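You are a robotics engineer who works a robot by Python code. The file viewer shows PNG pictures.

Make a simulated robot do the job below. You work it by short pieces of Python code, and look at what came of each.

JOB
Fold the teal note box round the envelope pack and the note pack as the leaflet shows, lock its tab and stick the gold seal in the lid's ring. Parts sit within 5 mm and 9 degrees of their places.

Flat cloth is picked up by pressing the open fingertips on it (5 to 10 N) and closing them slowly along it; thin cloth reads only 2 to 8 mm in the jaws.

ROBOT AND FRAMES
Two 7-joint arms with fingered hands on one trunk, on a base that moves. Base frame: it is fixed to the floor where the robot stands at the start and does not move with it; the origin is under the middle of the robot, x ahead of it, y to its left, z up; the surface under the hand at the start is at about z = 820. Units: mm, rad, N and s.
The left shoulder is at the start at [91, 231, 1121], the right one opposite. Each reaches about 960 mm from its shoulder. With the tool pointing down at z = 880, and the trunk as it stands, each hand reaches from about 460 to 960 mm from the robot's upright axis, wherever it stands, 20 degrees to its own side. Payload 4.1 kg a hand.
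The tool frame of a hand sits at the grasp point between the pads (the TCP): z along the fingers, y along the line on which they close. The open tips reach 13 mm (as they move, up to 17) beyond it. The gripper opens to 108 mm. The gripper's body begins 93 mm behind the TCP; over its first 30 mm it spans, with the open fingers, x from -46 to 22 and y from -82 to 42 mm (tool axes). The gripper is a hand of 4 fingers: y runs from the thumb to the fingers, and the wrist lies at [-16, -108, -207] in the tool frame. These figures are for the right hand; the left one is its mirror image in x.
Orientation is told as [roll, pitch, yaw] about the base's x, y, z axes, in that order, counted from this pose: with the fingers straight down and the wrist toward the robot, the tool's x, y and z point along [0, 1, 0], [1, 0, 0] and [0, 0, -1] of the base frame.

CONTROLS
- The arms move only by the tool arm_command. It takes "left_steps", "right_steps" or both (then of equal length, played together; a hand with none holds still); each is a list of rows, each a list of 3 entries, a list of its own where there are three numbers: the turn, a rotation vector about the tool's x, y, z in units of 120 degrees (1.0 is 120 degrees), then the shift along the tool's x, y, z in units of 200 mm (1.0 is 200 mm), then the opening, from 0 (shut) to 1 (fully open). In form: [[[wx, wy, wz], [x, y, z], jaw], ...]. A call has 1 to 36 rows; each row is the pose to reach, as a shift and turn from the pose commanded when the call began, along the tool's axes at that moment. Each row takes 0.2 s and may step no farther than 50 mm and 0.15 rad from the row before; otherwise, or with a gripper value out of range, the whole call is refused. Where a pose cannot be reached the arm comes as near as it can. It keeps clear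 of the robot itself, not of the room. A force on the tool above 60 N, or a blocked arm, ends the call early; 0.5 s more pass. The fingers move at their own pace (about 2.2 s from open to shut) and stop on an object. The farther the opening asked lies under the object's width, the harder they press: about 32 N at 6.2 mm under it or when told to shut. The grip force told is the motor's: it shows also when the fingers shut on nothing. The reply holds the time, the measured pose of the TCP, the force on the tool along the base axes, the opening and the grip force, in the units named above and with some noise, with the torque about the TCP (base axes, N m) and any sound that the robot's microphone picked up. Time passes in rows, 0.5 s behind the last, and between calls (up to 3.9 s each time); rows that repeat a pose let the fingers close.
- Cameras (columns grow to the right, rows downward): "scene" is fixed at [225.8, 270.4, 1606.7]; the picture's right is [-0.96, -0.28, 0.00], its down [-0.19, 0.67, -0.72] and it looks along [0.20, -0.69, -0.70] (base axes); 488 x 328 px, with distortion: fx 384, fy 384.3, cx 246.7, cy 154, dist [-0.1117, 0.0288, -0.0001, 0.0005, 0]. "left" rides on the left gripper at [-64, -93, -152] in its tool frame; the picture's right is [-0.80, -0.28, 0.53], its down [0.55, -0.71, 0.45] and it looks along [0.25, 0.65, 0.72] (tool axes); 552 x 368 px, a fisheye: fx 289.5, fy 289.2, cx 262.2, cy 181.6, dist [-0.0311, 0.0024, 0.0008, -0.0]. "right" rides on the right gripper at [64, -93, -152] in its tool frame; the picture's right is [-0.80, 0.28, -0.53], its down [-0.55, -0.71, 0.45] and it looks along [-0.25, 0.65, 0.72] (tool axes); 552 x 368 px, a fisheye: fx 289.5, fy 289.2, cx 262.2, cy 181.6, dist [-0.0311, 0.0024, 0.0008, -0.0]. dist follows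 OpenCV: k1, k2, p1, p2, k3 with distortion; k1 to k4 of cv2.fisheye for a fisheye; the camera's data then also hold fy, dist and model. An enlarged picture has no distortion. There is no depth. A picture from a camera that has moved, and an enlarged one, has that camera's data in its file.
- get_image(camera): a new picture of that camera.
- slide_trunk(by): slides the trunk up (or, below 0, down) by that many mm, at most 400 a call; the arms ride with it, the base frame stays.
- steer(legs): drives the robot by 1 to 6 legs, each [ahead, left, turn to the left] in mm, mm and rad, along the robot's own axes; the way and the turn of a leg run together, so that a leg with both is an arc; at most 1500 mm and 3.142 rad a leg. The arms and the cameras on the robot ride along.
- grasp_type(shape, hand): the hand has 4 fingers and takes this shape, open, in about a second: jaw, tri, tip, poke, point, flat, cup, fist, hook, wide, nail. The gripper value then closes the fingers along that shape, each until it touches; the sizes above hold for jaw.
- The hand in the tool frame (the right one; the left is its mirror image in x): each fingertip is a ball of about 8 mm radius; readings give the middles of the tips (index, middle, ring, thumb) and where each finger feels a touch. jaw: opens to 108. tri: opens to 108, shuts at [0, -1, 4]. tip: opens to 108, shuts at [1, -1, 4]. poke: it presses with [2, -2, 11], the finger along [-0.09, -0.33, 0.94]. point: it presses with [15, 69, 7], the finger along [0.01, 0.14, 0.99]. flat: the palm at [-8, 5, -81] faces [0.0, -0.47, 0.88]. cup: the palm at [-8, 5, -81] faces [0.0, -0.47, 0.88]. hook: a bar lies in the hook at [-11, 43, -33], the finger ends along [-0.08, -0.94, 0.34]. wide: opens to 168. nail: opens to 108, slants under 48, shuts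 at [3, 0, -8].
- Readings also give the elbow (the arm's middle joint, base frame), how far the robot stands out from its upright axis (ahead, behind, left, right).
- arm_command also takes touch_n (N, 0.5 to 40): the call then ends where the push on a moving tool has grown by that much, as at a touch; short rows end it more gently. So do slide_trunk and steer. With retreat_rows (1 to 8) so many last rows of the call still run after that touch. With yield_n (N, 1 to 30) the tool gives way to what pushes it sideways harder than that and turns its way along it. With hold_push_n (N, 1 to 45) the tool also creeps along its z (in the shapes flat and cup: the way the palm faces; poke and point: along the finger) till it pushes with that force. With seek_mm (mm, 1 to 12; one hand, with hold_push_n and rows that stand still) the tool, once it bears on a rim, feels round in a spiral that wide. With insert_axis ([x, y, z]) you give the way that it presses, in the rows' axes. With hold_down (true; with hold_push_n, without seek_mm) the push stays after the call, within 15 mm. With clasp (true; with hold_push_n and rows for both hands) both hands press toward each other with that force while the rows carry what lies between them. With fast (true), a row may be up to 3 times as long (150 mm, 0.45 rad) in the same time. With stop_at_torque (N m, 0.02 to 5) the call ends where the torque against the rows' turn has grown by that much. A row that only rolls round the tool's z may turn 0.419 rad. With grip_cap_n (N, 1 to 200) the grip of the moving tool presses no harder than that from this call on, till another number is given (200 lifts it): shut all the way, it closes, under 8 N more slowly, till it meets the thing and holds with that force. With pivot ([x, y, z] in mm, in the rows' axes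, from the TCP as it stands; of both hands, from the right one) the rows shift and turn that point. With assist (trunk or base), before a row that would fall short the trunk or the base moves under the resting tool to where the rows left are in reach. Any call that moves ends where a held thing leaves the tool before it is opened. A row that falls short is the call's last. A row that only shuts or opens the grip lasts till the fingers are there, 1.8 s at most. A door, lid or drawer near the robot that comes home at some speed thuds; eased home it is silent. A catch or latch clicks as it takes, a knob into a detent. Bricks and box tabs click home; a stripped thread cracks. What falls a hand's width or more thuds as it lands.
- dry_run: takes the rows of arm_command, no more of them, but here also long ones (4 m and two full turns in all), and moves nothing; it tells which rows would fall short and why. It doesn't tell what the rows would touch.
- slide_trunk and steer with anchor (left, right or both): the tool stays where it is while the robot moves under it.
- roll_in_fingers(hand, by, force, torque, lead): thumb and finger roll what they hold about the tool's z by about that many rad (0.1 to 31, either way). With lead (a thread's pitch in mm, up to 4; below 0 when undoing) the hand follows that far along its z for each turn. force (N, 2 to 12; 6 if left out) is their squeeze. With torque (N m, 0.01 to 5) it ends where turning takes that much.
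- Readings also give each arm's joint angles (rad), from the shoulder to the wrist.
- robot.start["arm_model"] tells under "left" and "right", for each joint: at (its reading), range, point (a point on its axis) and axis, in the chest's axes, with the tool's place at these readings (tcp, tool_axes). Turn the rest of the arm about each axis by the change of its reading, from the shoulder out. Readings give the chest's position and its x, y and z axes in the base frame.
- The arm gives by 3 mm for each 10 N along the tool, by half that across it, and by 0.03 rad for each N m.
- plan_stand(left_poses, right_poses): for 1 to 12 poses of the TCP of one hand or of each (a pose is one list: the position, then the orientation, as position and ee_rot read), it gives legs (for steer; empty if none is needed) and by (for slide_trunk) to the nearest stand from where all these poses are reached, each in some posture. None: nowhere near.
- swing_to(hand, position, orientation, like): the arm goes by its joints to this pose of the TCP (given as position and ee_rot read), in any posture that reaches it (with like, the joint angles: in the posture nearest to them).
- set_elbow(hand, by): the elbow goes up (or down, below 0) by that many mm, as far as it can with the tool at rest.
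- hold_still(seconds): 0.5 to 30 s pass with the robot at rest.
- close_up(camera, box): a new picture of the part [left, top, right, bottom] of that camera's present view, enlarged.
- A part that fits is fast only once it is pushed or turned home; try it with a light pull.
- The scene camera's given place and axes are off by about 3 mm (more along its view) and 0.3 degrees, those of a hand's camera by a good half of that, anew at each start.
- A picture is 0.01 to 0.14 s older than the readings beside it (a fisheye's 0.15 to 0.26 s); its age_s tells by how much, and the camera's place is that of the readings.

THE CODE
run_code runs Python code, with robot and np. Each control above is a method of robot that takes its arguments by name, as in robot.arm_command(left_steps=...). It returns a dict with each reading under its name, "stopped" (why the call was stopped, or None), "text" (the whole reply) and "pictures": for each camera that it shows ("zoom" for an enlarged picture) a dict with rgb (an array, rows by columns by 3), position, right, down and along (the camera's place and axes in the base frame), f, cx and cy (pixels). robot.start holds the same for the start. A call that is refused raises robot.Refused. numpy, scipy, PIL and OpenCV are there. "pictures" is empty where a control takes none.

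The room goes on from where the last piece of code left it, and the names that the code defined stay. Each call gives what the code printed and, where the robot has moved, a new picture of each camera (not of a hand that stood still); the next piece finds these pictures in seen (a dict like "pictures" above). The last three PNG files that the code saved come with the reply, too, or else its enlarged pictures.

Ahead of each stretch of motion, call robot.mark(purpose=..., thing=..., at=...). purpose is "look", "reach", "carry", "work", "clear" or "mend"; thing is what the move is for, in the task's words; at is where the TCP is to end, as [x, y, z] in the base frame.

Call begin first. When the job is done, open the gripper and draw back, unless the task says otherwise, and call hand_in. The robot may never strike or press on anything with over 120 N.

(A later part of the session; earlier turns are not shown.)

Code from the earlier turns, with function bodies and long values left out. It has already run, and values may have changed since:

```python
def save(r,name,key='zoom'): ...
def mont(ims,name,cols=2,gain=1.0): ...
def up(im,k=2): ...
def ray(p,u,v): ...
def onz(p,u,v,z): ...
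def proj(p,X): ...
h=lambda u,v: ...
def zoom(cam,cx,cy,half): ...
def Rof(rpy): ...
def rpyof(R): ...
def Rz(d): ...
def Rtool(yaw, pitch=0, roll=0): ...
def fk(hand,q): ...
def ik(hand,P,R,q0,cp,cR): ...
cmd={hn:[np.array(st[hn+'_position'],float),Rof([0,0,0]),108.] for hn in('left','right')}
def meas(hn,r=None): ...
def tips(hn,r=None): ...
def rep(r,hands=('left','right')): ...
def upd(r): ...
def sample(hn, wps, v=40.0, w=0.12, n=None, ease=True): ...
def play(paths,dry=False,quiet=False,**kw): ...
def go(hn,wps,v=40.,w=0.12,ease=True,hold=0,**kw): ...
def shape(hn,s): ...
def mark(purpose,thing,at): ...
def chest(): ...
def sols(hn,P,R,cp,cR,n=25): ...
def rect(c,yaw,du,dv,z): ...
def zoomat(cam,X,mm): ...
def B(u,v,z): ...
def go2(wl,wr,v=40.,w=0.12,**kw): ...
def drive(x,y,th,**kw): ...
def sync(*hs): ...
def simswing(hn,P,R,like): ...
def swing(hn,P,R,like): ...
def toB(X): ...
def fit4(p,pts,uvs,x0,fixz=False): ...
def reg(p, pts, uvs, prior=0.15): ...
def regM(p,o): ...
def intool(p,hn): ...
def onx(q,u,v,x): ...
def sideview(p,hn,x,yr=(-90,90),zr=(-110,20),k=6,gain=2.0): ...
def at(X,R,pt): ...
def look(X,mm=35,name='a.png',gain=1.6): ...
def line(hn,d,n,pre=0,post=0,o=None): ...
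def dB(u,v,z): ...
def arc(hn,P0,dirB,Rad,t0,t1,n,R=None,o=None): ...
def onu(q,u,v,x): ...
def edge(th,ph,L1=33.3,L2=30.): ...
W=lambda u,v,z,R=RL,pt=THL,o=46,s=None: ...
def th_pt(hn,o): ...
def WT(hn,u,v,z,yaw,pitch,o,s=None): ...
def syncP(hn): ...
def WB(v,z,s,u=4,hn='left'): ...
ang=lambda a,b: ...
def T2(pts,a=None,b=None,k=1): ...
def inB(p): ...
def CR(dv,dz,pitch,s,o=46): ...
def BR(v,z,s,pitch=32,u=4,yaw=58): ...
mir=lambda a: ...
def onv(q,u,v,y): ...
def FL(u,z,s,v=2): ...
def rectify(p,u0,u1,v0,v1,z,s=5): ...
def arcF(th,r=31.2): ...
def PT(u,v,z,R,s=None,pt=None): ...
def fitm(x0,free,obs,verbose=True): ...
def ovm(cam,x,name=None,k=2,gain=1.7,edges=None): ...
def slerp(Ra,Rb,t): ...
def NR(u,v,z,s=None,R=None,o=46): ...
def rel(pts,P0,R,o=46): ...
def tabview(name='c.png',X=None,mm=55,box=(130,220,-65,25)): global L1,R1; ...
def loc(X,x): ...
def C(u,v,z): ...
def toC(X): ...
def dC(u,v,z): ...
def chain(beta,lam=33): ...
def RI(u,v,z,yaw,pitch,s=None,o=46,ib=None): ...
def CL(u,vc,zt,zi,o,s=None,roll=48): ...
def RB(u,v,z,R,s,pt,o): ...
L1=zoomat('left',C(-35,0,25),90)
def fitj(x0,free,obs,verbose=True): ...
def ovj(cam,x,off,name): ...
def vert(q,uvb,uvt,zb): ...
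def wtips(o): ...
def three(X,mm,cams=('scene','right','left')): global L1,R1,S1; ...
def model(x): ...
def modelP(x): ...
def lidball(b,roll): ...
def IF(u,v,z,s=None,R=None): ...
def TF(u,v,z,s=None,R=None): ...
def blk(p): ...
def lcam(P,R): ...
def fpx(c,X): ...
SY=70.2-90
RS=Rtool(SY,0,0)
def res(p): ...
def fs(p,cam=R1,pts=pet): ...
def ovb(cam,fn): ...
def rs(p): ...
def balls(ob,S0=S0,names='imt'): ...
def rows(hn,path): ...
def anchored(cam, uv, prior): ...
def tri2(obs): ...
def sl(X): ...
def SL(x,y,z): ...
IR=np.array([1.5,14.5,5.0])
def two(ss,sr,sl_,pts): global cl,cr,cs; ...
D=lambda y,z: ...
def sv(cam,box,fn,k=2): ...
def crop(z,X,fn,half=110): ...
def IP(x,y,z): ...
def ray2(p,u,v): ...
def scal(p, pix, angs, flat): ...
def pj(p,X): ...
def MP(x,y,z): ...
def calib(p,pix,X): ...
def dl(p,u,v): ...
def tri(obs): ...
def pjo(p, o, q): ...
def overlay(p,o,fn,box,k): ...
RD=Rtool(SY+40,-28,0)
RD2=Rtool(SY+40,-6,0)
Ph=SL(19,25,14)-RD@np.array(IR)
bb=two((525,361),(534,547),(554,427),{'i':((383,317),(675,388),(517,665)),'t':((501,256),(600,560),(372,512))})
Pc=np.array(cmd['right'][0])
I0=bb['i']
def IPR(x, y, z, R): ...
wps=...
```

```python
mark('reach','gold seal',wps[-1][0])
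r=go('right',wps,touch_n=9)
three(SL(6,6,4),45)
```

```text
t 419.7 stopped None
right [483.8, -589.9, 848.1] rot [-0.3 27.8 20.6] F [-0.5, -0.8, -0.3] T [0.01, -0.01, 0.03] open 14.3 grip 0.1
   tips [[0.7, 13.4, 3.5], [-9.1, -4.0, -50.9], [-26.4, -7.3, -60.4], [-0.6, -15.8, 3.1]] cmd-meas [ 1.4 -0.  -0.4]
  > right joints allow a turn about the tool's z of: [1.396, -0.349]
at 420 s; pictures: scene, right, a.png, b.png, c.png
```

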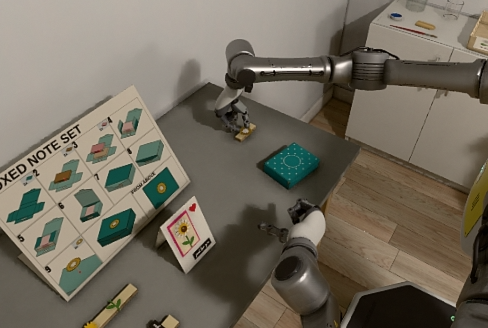

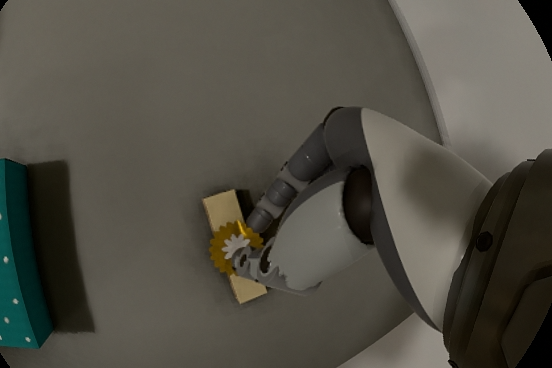

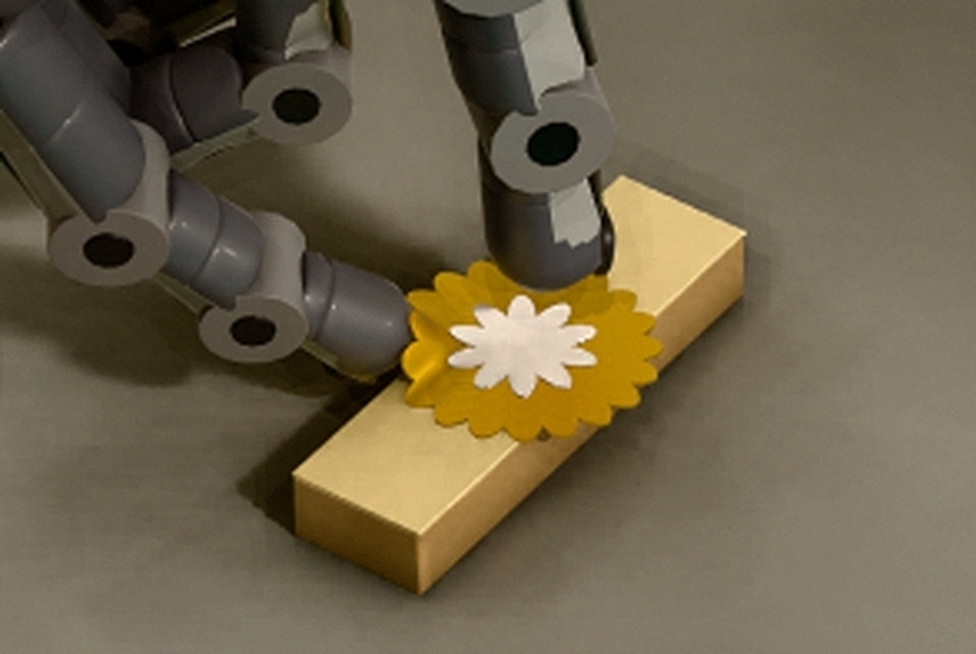

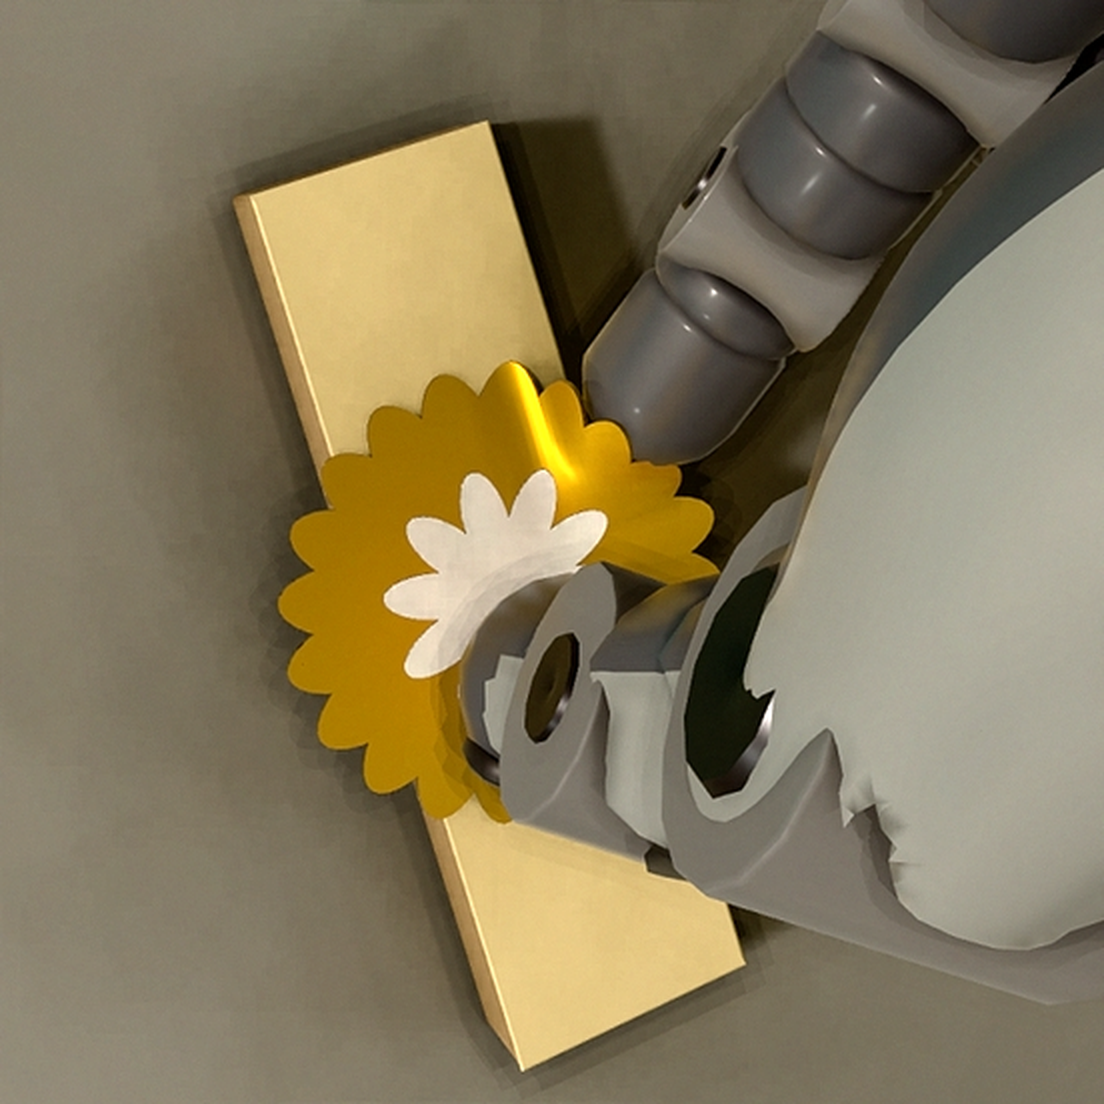

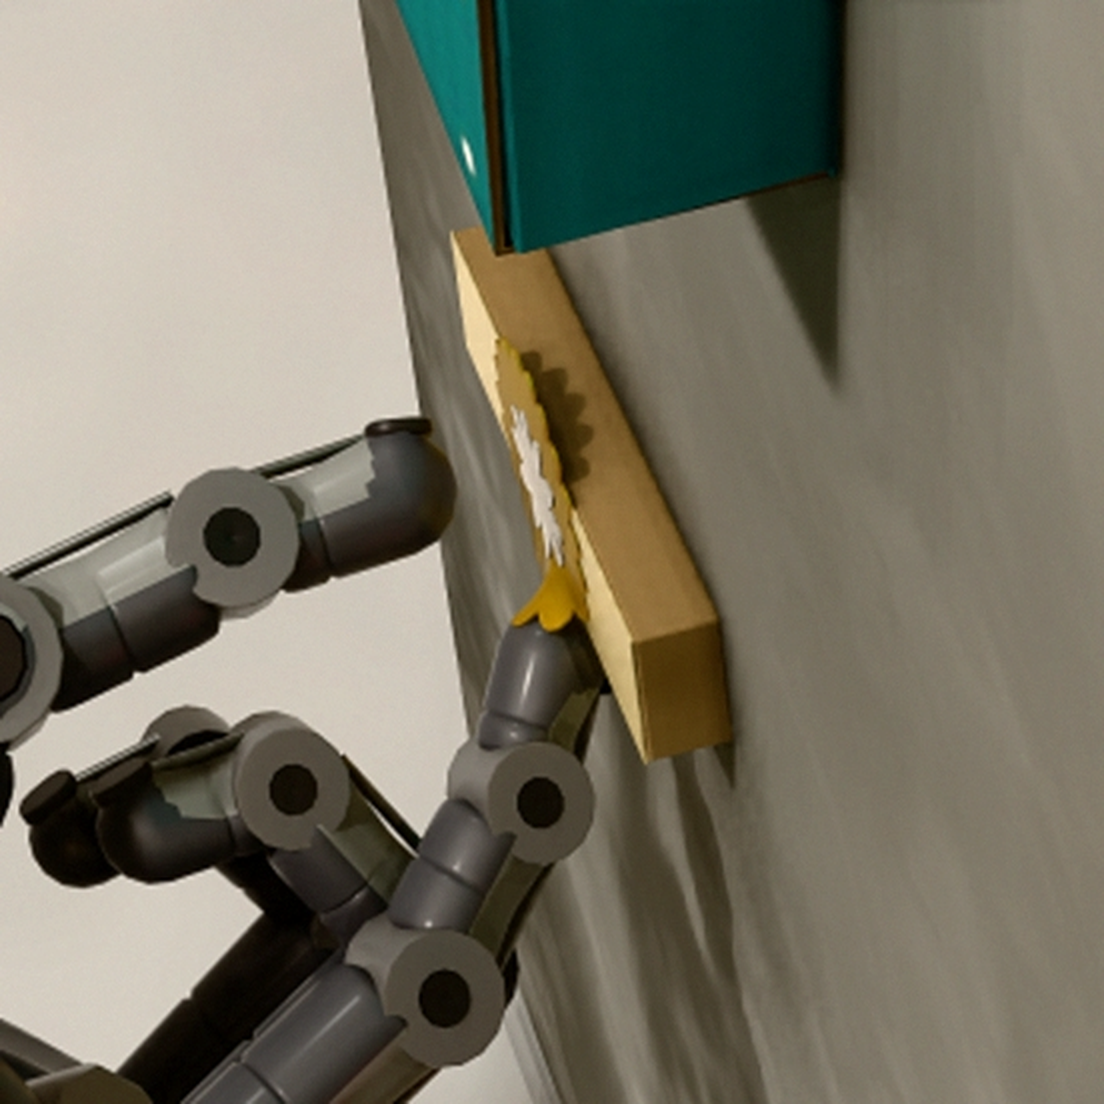

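```python
bb=two((523,346),(497,578),(539,487),{'i':((364,324),(660,392),(545,662)),'t':((541,240),(540,680),(400,492))})
```

```text
i SL [12.3 18.3  4.4] err 0.56 in tool [ 0.5 15.   5.3]
t SL [-3.8 -1.8 18.1] err 0.72 in tool [  1.3 -14.1   5.2]
at 420 s; pictures: none, as the robot has not moved
```

```python
Pc=np.array(cmd['right'][0]); I0=bb['i']; IT=np.array([1.0,14.6,5.2])
off=Pc-(I0-RD@IT)   # commanded minus true
RE=Rtool(SY+10,-14,0)
path=[]
for k in range(1,6):
    t=k/5; Rk=slerp(RD,RE,t); Ik=I0+(SL(11,17.8,5.4)-I0)*t
    path.append((Ik-Rk@IT+off,Rk,14))
Pend=SL(9.5,8.8,7.5)-RE@np.array([1.8,0,3.6])+off
path+=[((path[-1][0]*0.6+Pend*0.4),RE,14),(path[-1][0]*0.2+Pend*0.8,RE,0)]+[(Pend,RE,0)]*7
mark('reach','gold seal',Pend)
r=play({'right':path},grip_cap_n=200)
three(SL(6,6,4),45)
```

```text
t 423.0 stopped None
right [484.1, -587.0, 843.9] rot [-0.5 13.6 -9.7] F [-1.3, 0.3, -0.1] T [0.03, 0.0, 0.02] open 7.5 grip 32.2
   tips [[2.0, 9.2, 2.3], [-8.6, -4.3, -60.3], [-27.4, -7.0, -67.0], [1.5, 0.1, 1.2]] cmd-meas [ 1.3  0.3 -1. ]
  > left_mean force: [0.01, -0.18, 0.1]
  > right_mean force: [-0.25, -0.09, 0.26]
  > right_touch: [[1.8, 3.9, 3.1], -, -, [2.1, 4.0, 2.0]]
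  > right joints allow a turn about the tool's z of: [1.222, -1.222]
at 423 s; pictures: scene, right, a.png, b.png, c.png
```

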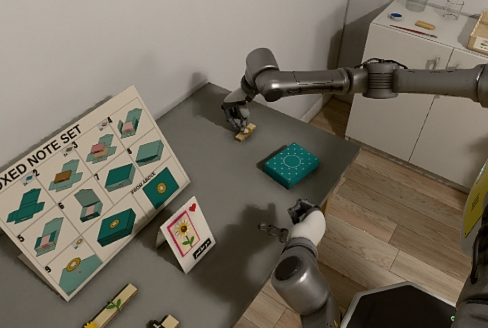

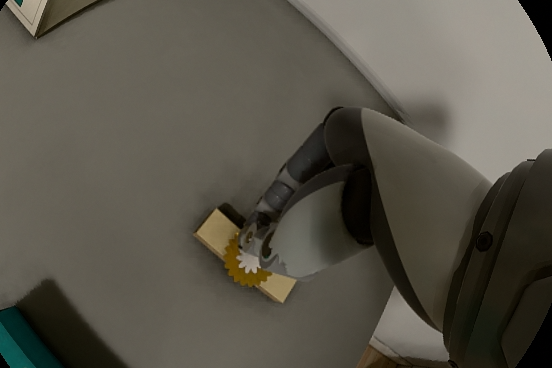

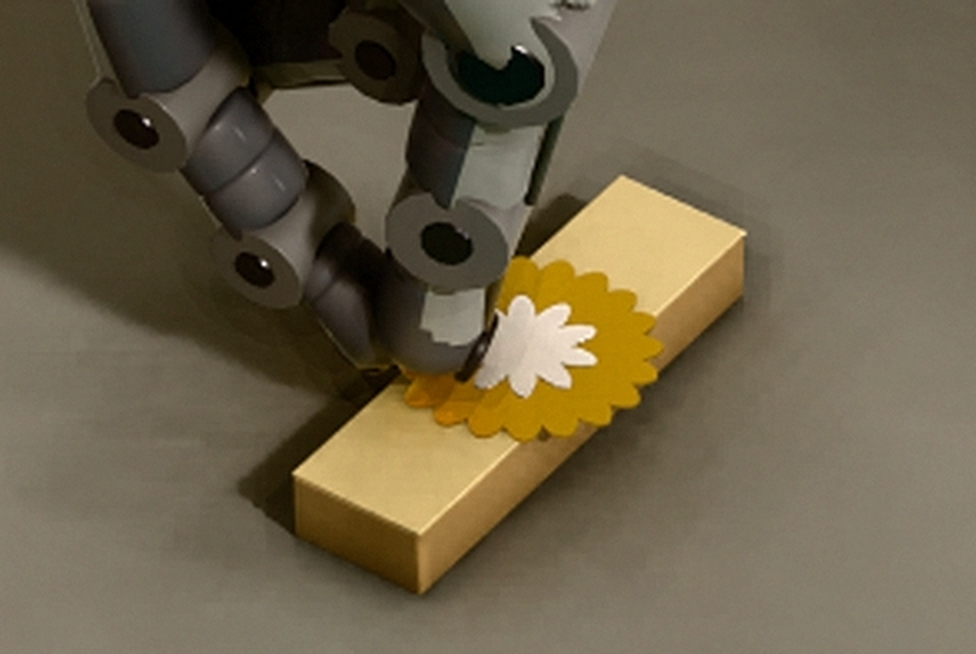

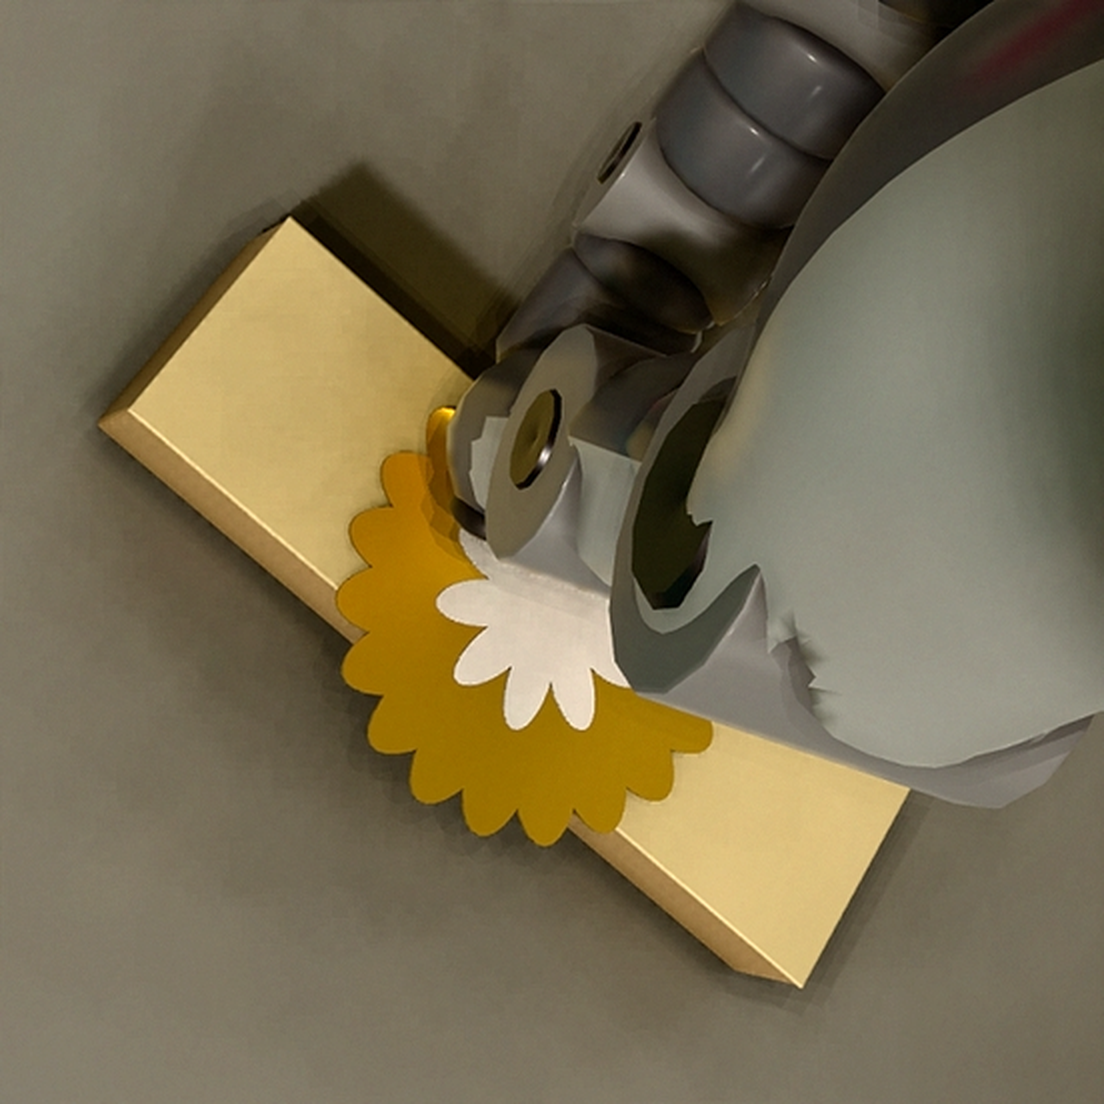

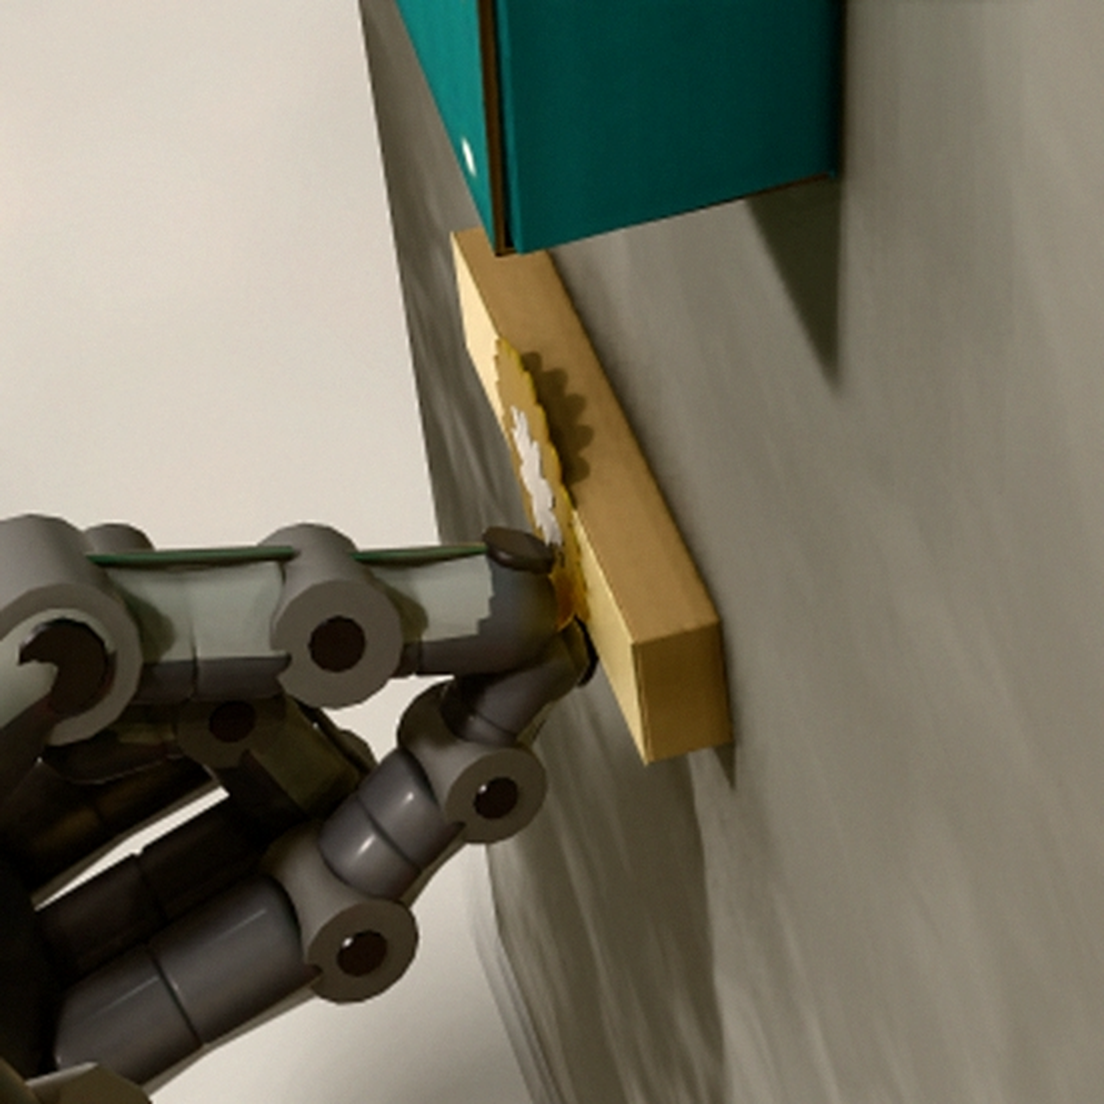

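```python
Pc=np.array(cmd['right'][0])
dd=SL(-0.35,-0.4,1)-SL(0,0,0)
path=[(Pc+dd*2*k,RE,0) for k in range(1,5)]
mark('work','gold seal',path[-1][0])
r=play({'right':path})
three(SL(4,4,6),48)
```

```text
t 424.3 stopped None
right [479.6, -586.5, 849.1] rot [-0.2 13.8 -9.7] F [0.2, 0.2, -0.7] T [-0.03, 0.04, -0.02] open 6.1 grip 7.7
   tips [[1.0, 8.9, 2.9], [-8.8, -2.7, -62.8], [-27.0, -4.4, -70.6], [4.2, 6.0, -2.4]] cmd-meas [ 1.9 -1.8  1.8]
  > right joints allow a turn about the tool's z of: [1.222, -1.222]
at 424 s; pictures: scene, right, a.png, b.png, c.png
```

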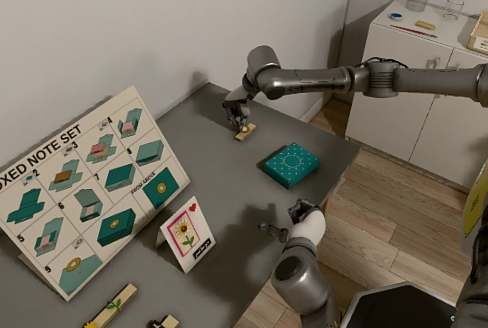

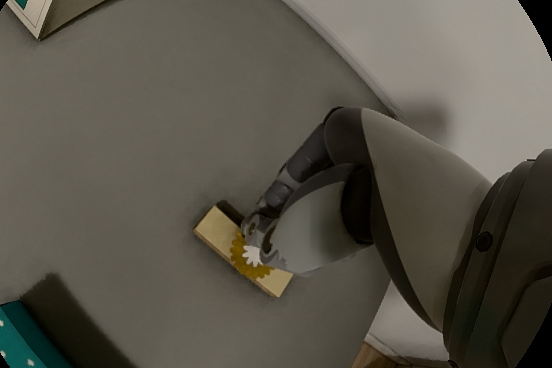

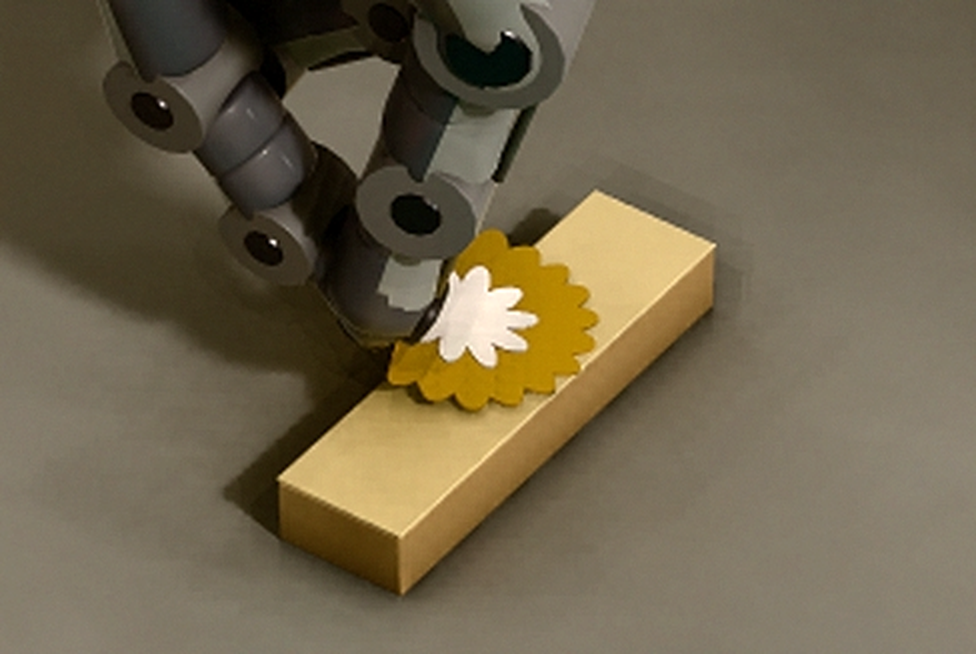

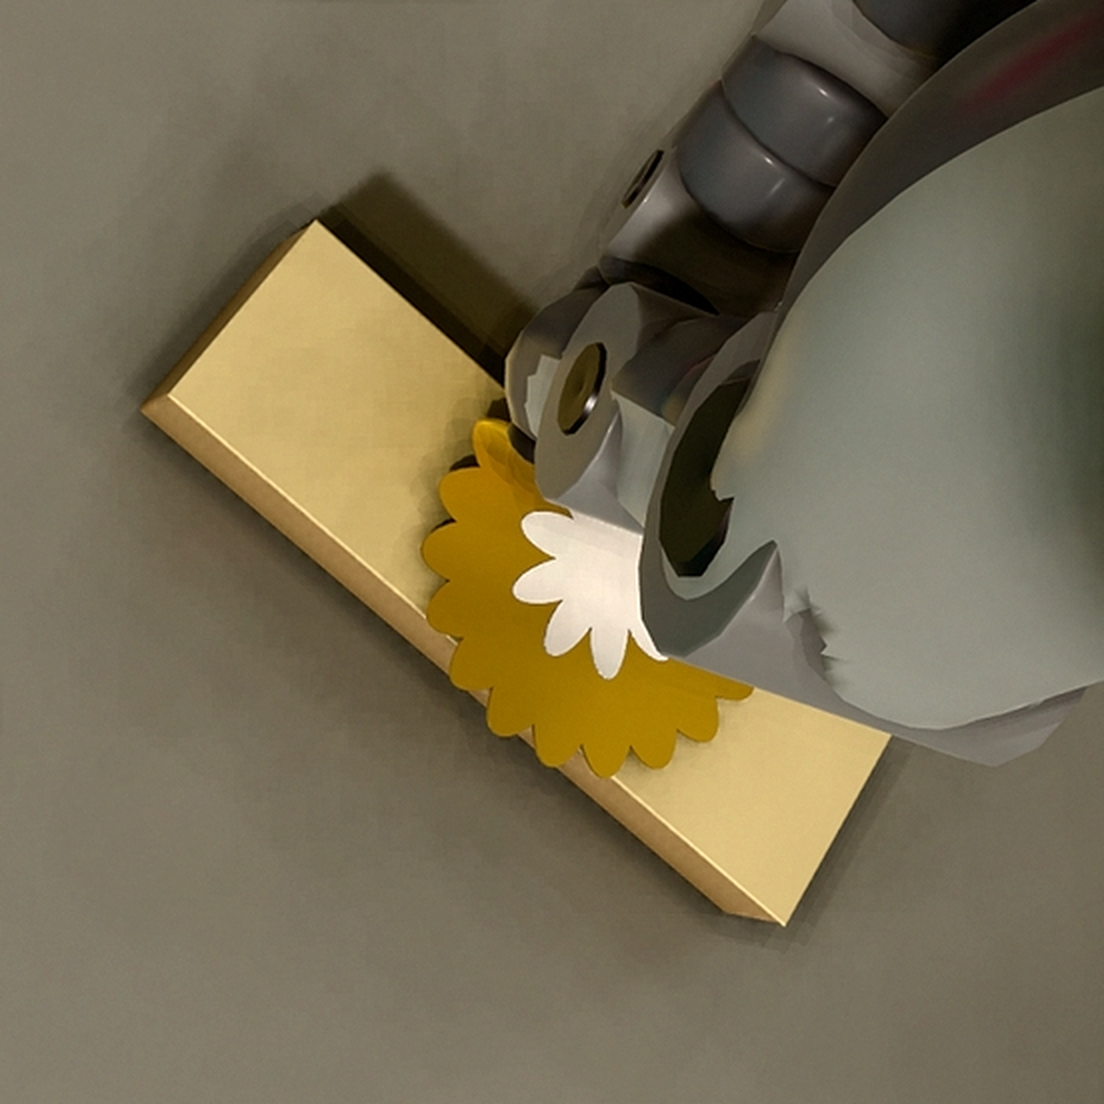

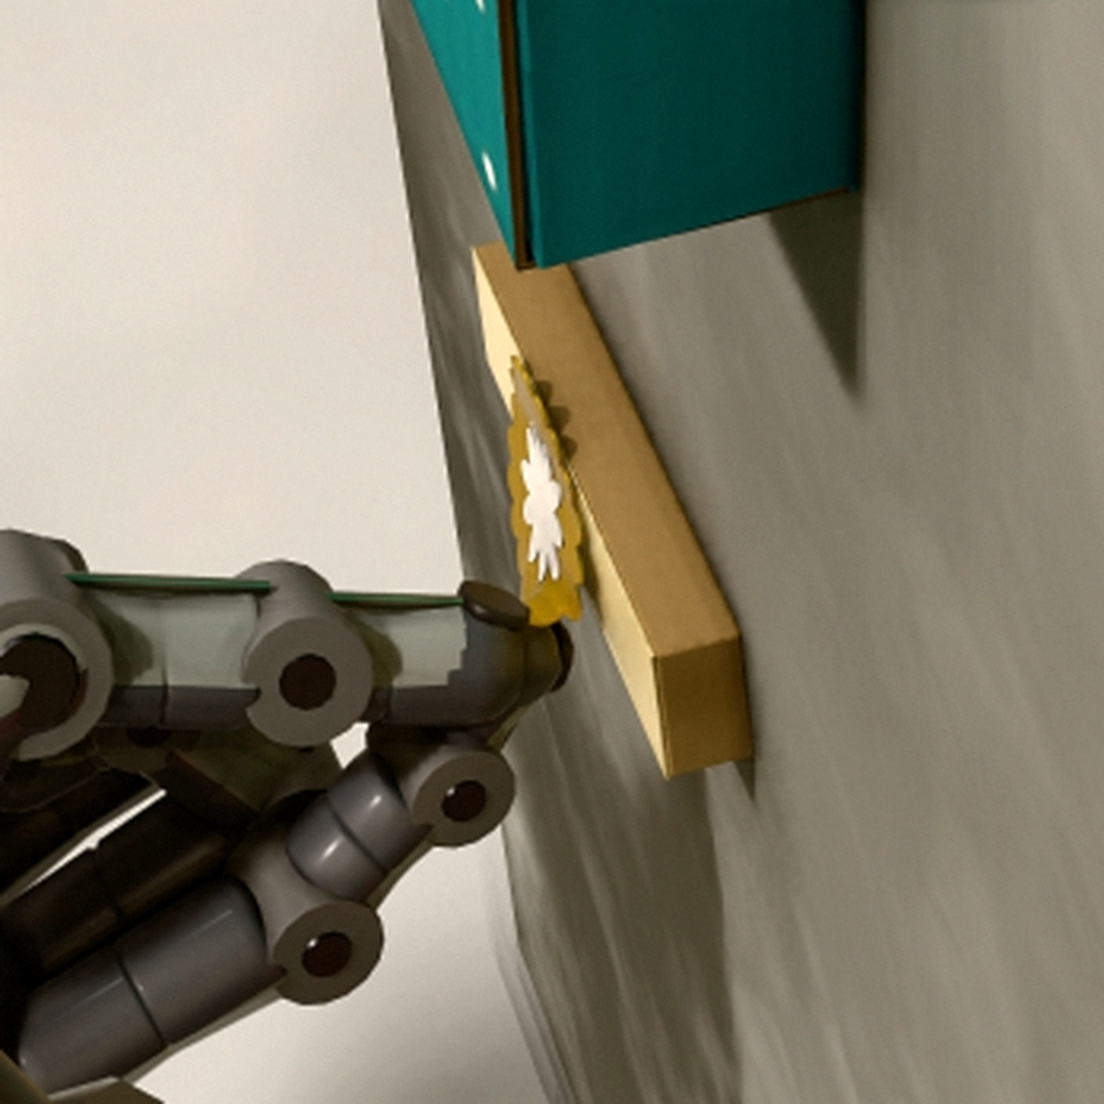

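```python
print(r['text'][-1100:])
three(SL(6,12,6),26)
overlay(L1,sl(L1['position']),'c.png',[420,330,700,720],3)
```

```text
]
left_ee_rot: [1.102, -0.081, -2.278]
left_ft_force: [0.9, -0.4, -0.2]
left_torque: [-0.05, 0.0, -0.02]
left_opening: 103.8
left_grip_force: 0.1
left_shape: tip
left_fingertips: [[-0.7, 57.7, 3.4], [10.6, -3.2, -51.3], [26.9, -8.1, -59.9], [6.9, -58.9, 3.3]]
left_joint angles: [0.243, 1.449, -0.92, 2.402, 0.033, 0.058, -0.302]
left_elbow: [93.8, 259.9, 1096.9]
right_position: [479.6, -586.5, 849.1]
right_ee_rot: [-0.004, 0.24, -0.17]
right_ft_force: [0.2, 0.2, -0.7]
right_torque: [-0.03, 0.04, -0.02]
right_opening: 6.1
right_grip_force: 7.7
right_shape: tip
right_fingertips: [[1.0, 8.9, 2.9], [-8.8, -2.7, -62.8], [-27.0, -4.4, -70.6], [4.2, 6.0, -2.4]]
right_joint angles: [1.063, 0.428, -0.853, 1.342, 0.771, -1.464, 0.782]
right_elbow: [105.7, -709.1, 1018.3]
right joints allow a turn about the tool's z of: [1.222, -1.222]
trunk travel left (down, up): [-668.0, 272.0]
robot x, y, heading: [-218.3, -285.7, -0.297]
stands out: [826.0, 289.0, 686.0, 390.0]
chest position: [-213.2, -285.9, 1159.5]
chest axes: [[0.9547, -0.2977, -0.0037], [0.2977, 0.9547, -0.0013], [0.0039, 0.0002, 1.0]]
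at 424 s; pictures: a.png, b.png, c.png
```

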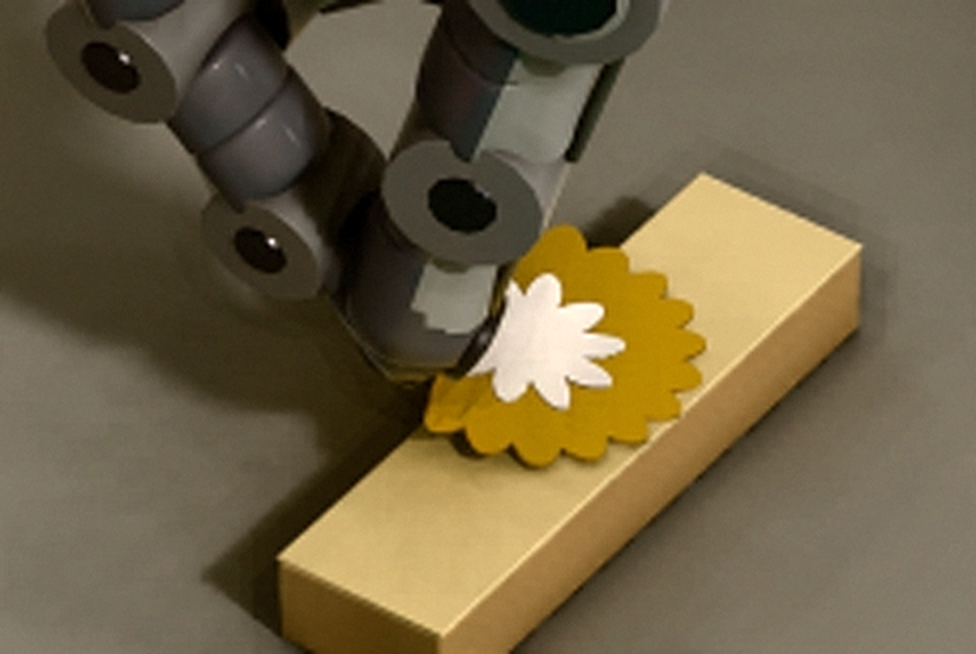

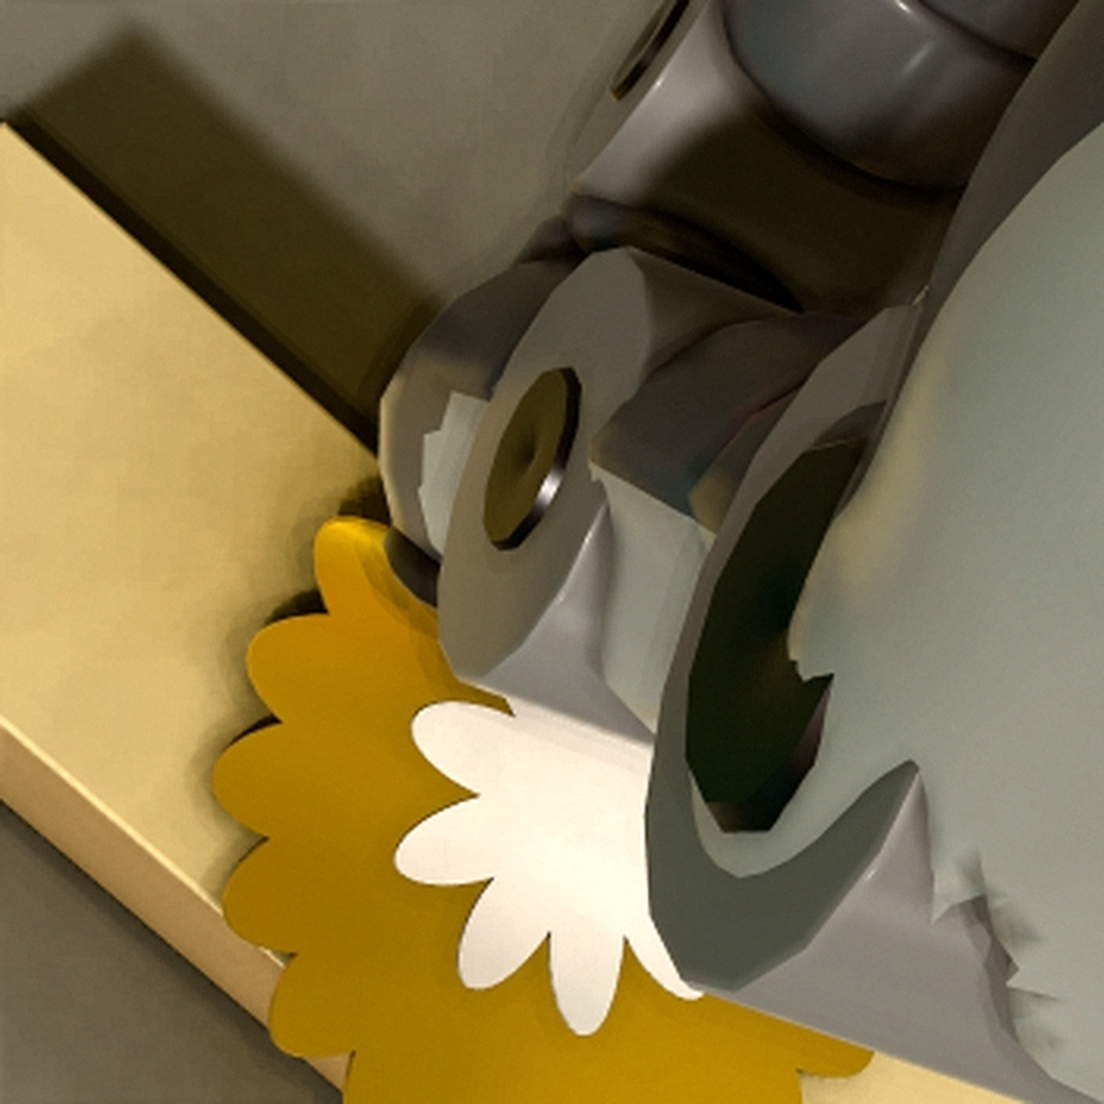

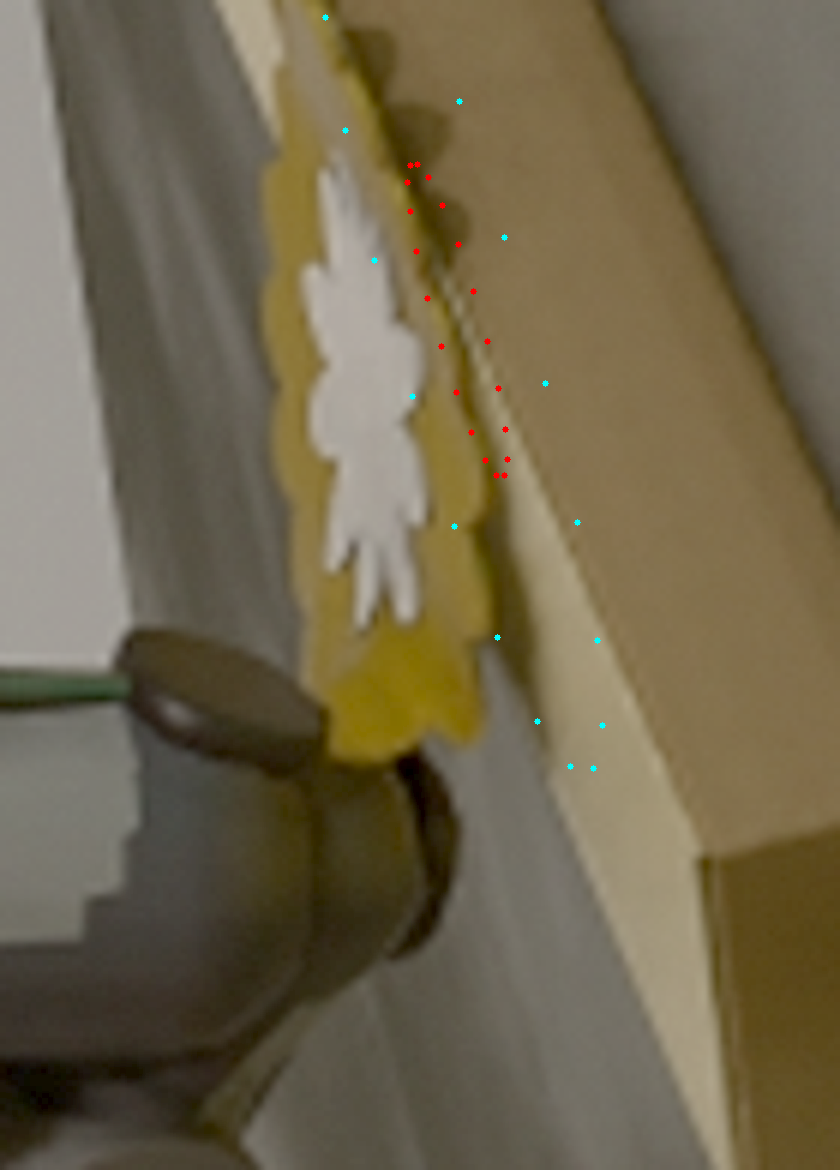

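```python
r=robot.hold_still(seconds=0.8); rep(upd(r),('right',))
three(SL(4,4,6),48)
```

```text
t 425.1 stopped None
right [479.7, -586.4, 849.1] rot [-0.2 13.8 -9.7] F [0.0, -0.3, 0.5] T [0.02, 0.02, 0.01] open 3.9 grip 5.9
   tips [[0.9, 10.4, 3.8], [-8.8, -4.2, -51.3], [-27.0, -7.5, -59.7], [2.1, -3.1, 2.2]] cmd-meas [ 1.8 -1.9  1.8]
  > left_mean force: [0.34, -0.03, 0.23]
  > right_mean force: [-0.24, 0.04, -0.03]
  > right_touch: [-, -, -, [-1.3, -0.5, 6.7]]
at 425 s; pictures: scene, right, a.png, b.png, c.png
```

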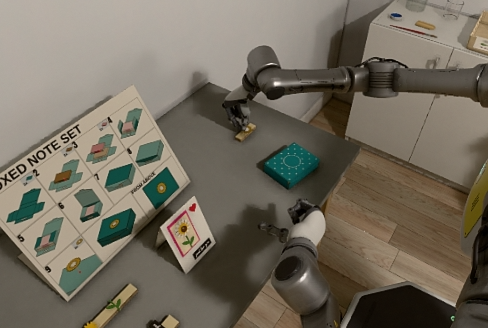

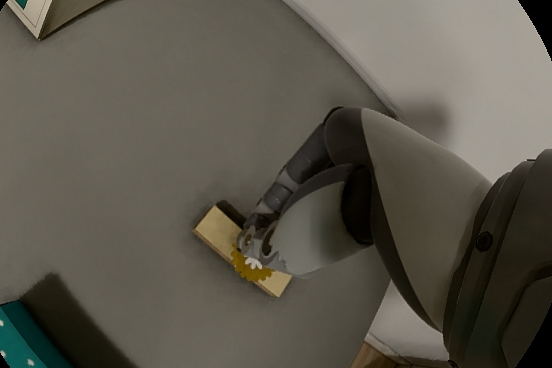

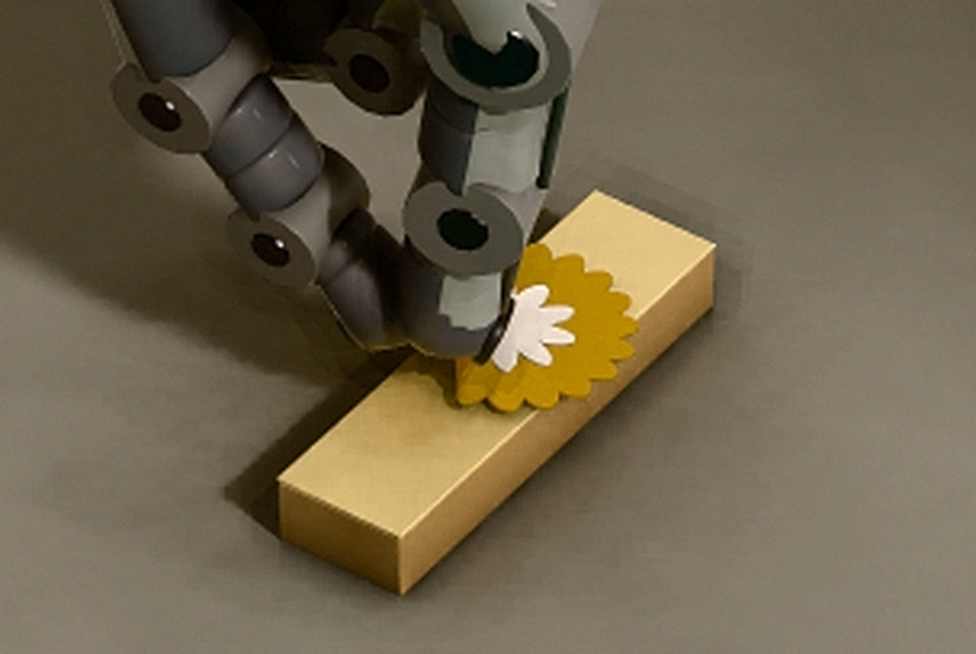

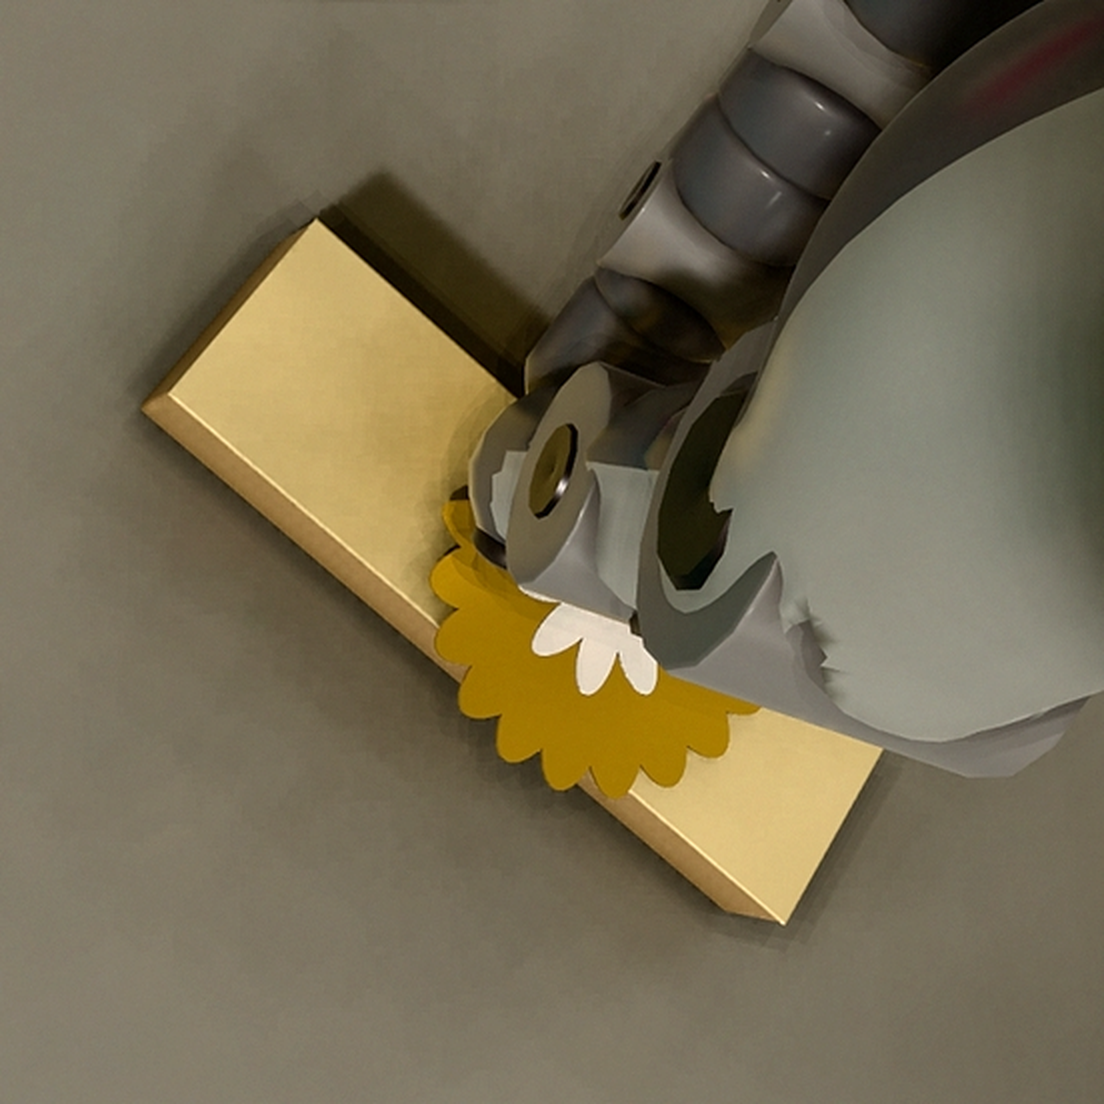

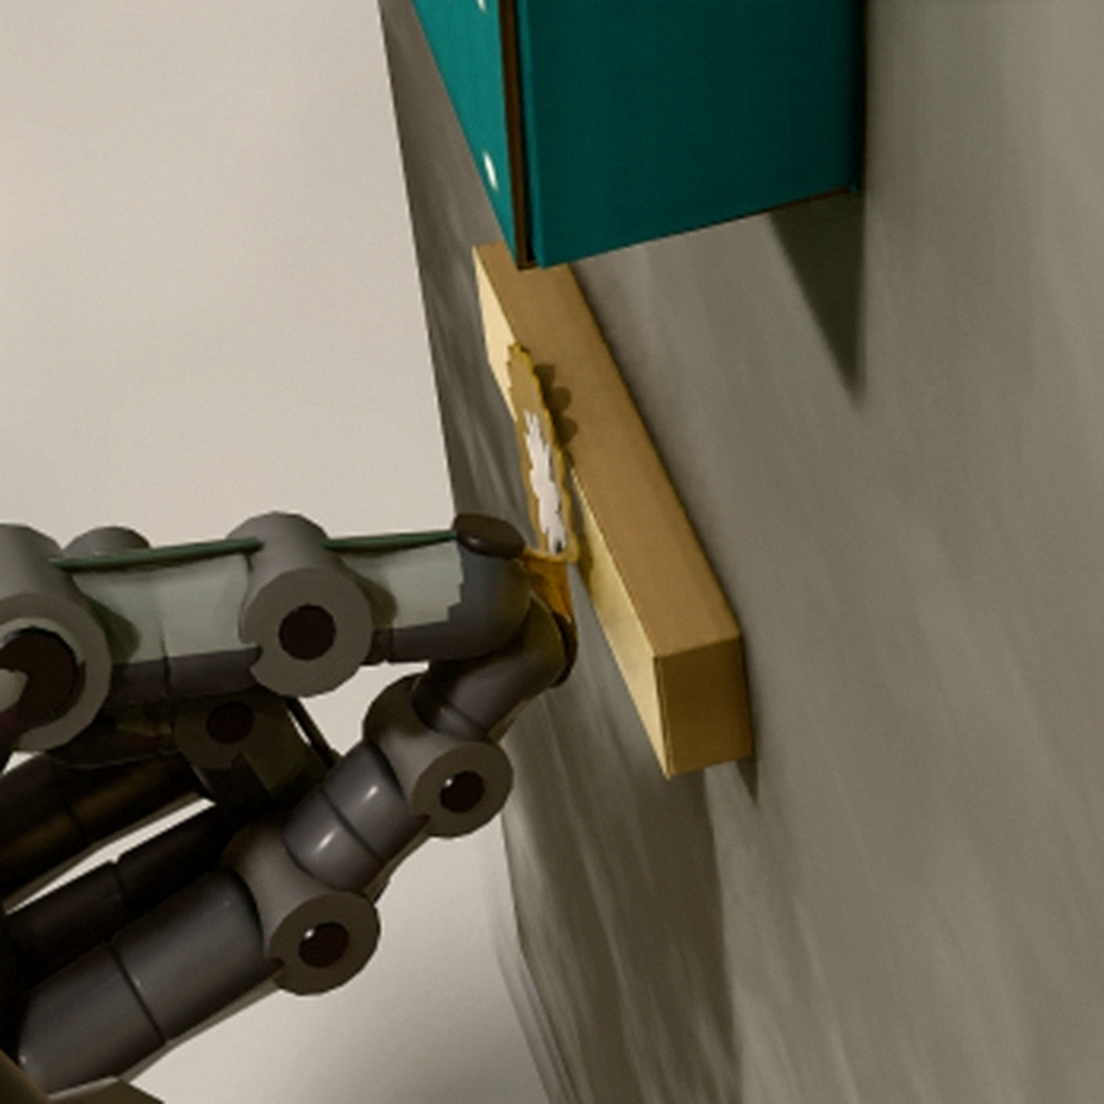

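```python
Pc=np.array(cmd['right'][0])
dd=SL(-0.15,-0.35,1)-SL(0,0,0)
path=[(Pc+dd*2*k,RE,0) for k in range(1,5)]
mark('carry','gold seal',path[-1][0])
r=play({'right':path},grip_cap_n=4)
three(SL(0,2,10),48)
```

```text
t 426.1 stopped stopped in row 1 (right hand): the held thing left the tool; the commanded pose is now the measured one
right [480.1, -586.1, 849.0] rot [-0.3 13.8 -9.7] F [0.5, 0.1, -0.6] T [-0.02, 0.01, 0.01] open 0.0 grip 27.2
   tips [[2.1, 5.0, 3.9], [-9.0, -3.7, -53.3], [-26.1, -7.2, -62.6], [1.9, -4.5, 3.2]] cmd-meas [0. 0. 0.]
  > right joints allow a turn about the tool's z of: [1.222, -1.222]
  > stopped in row 1 (right hand): the held thing left the tool; the commanded pose is now the measured one
at 426 s; pictures: scene, a.png, b.png, c.png
```

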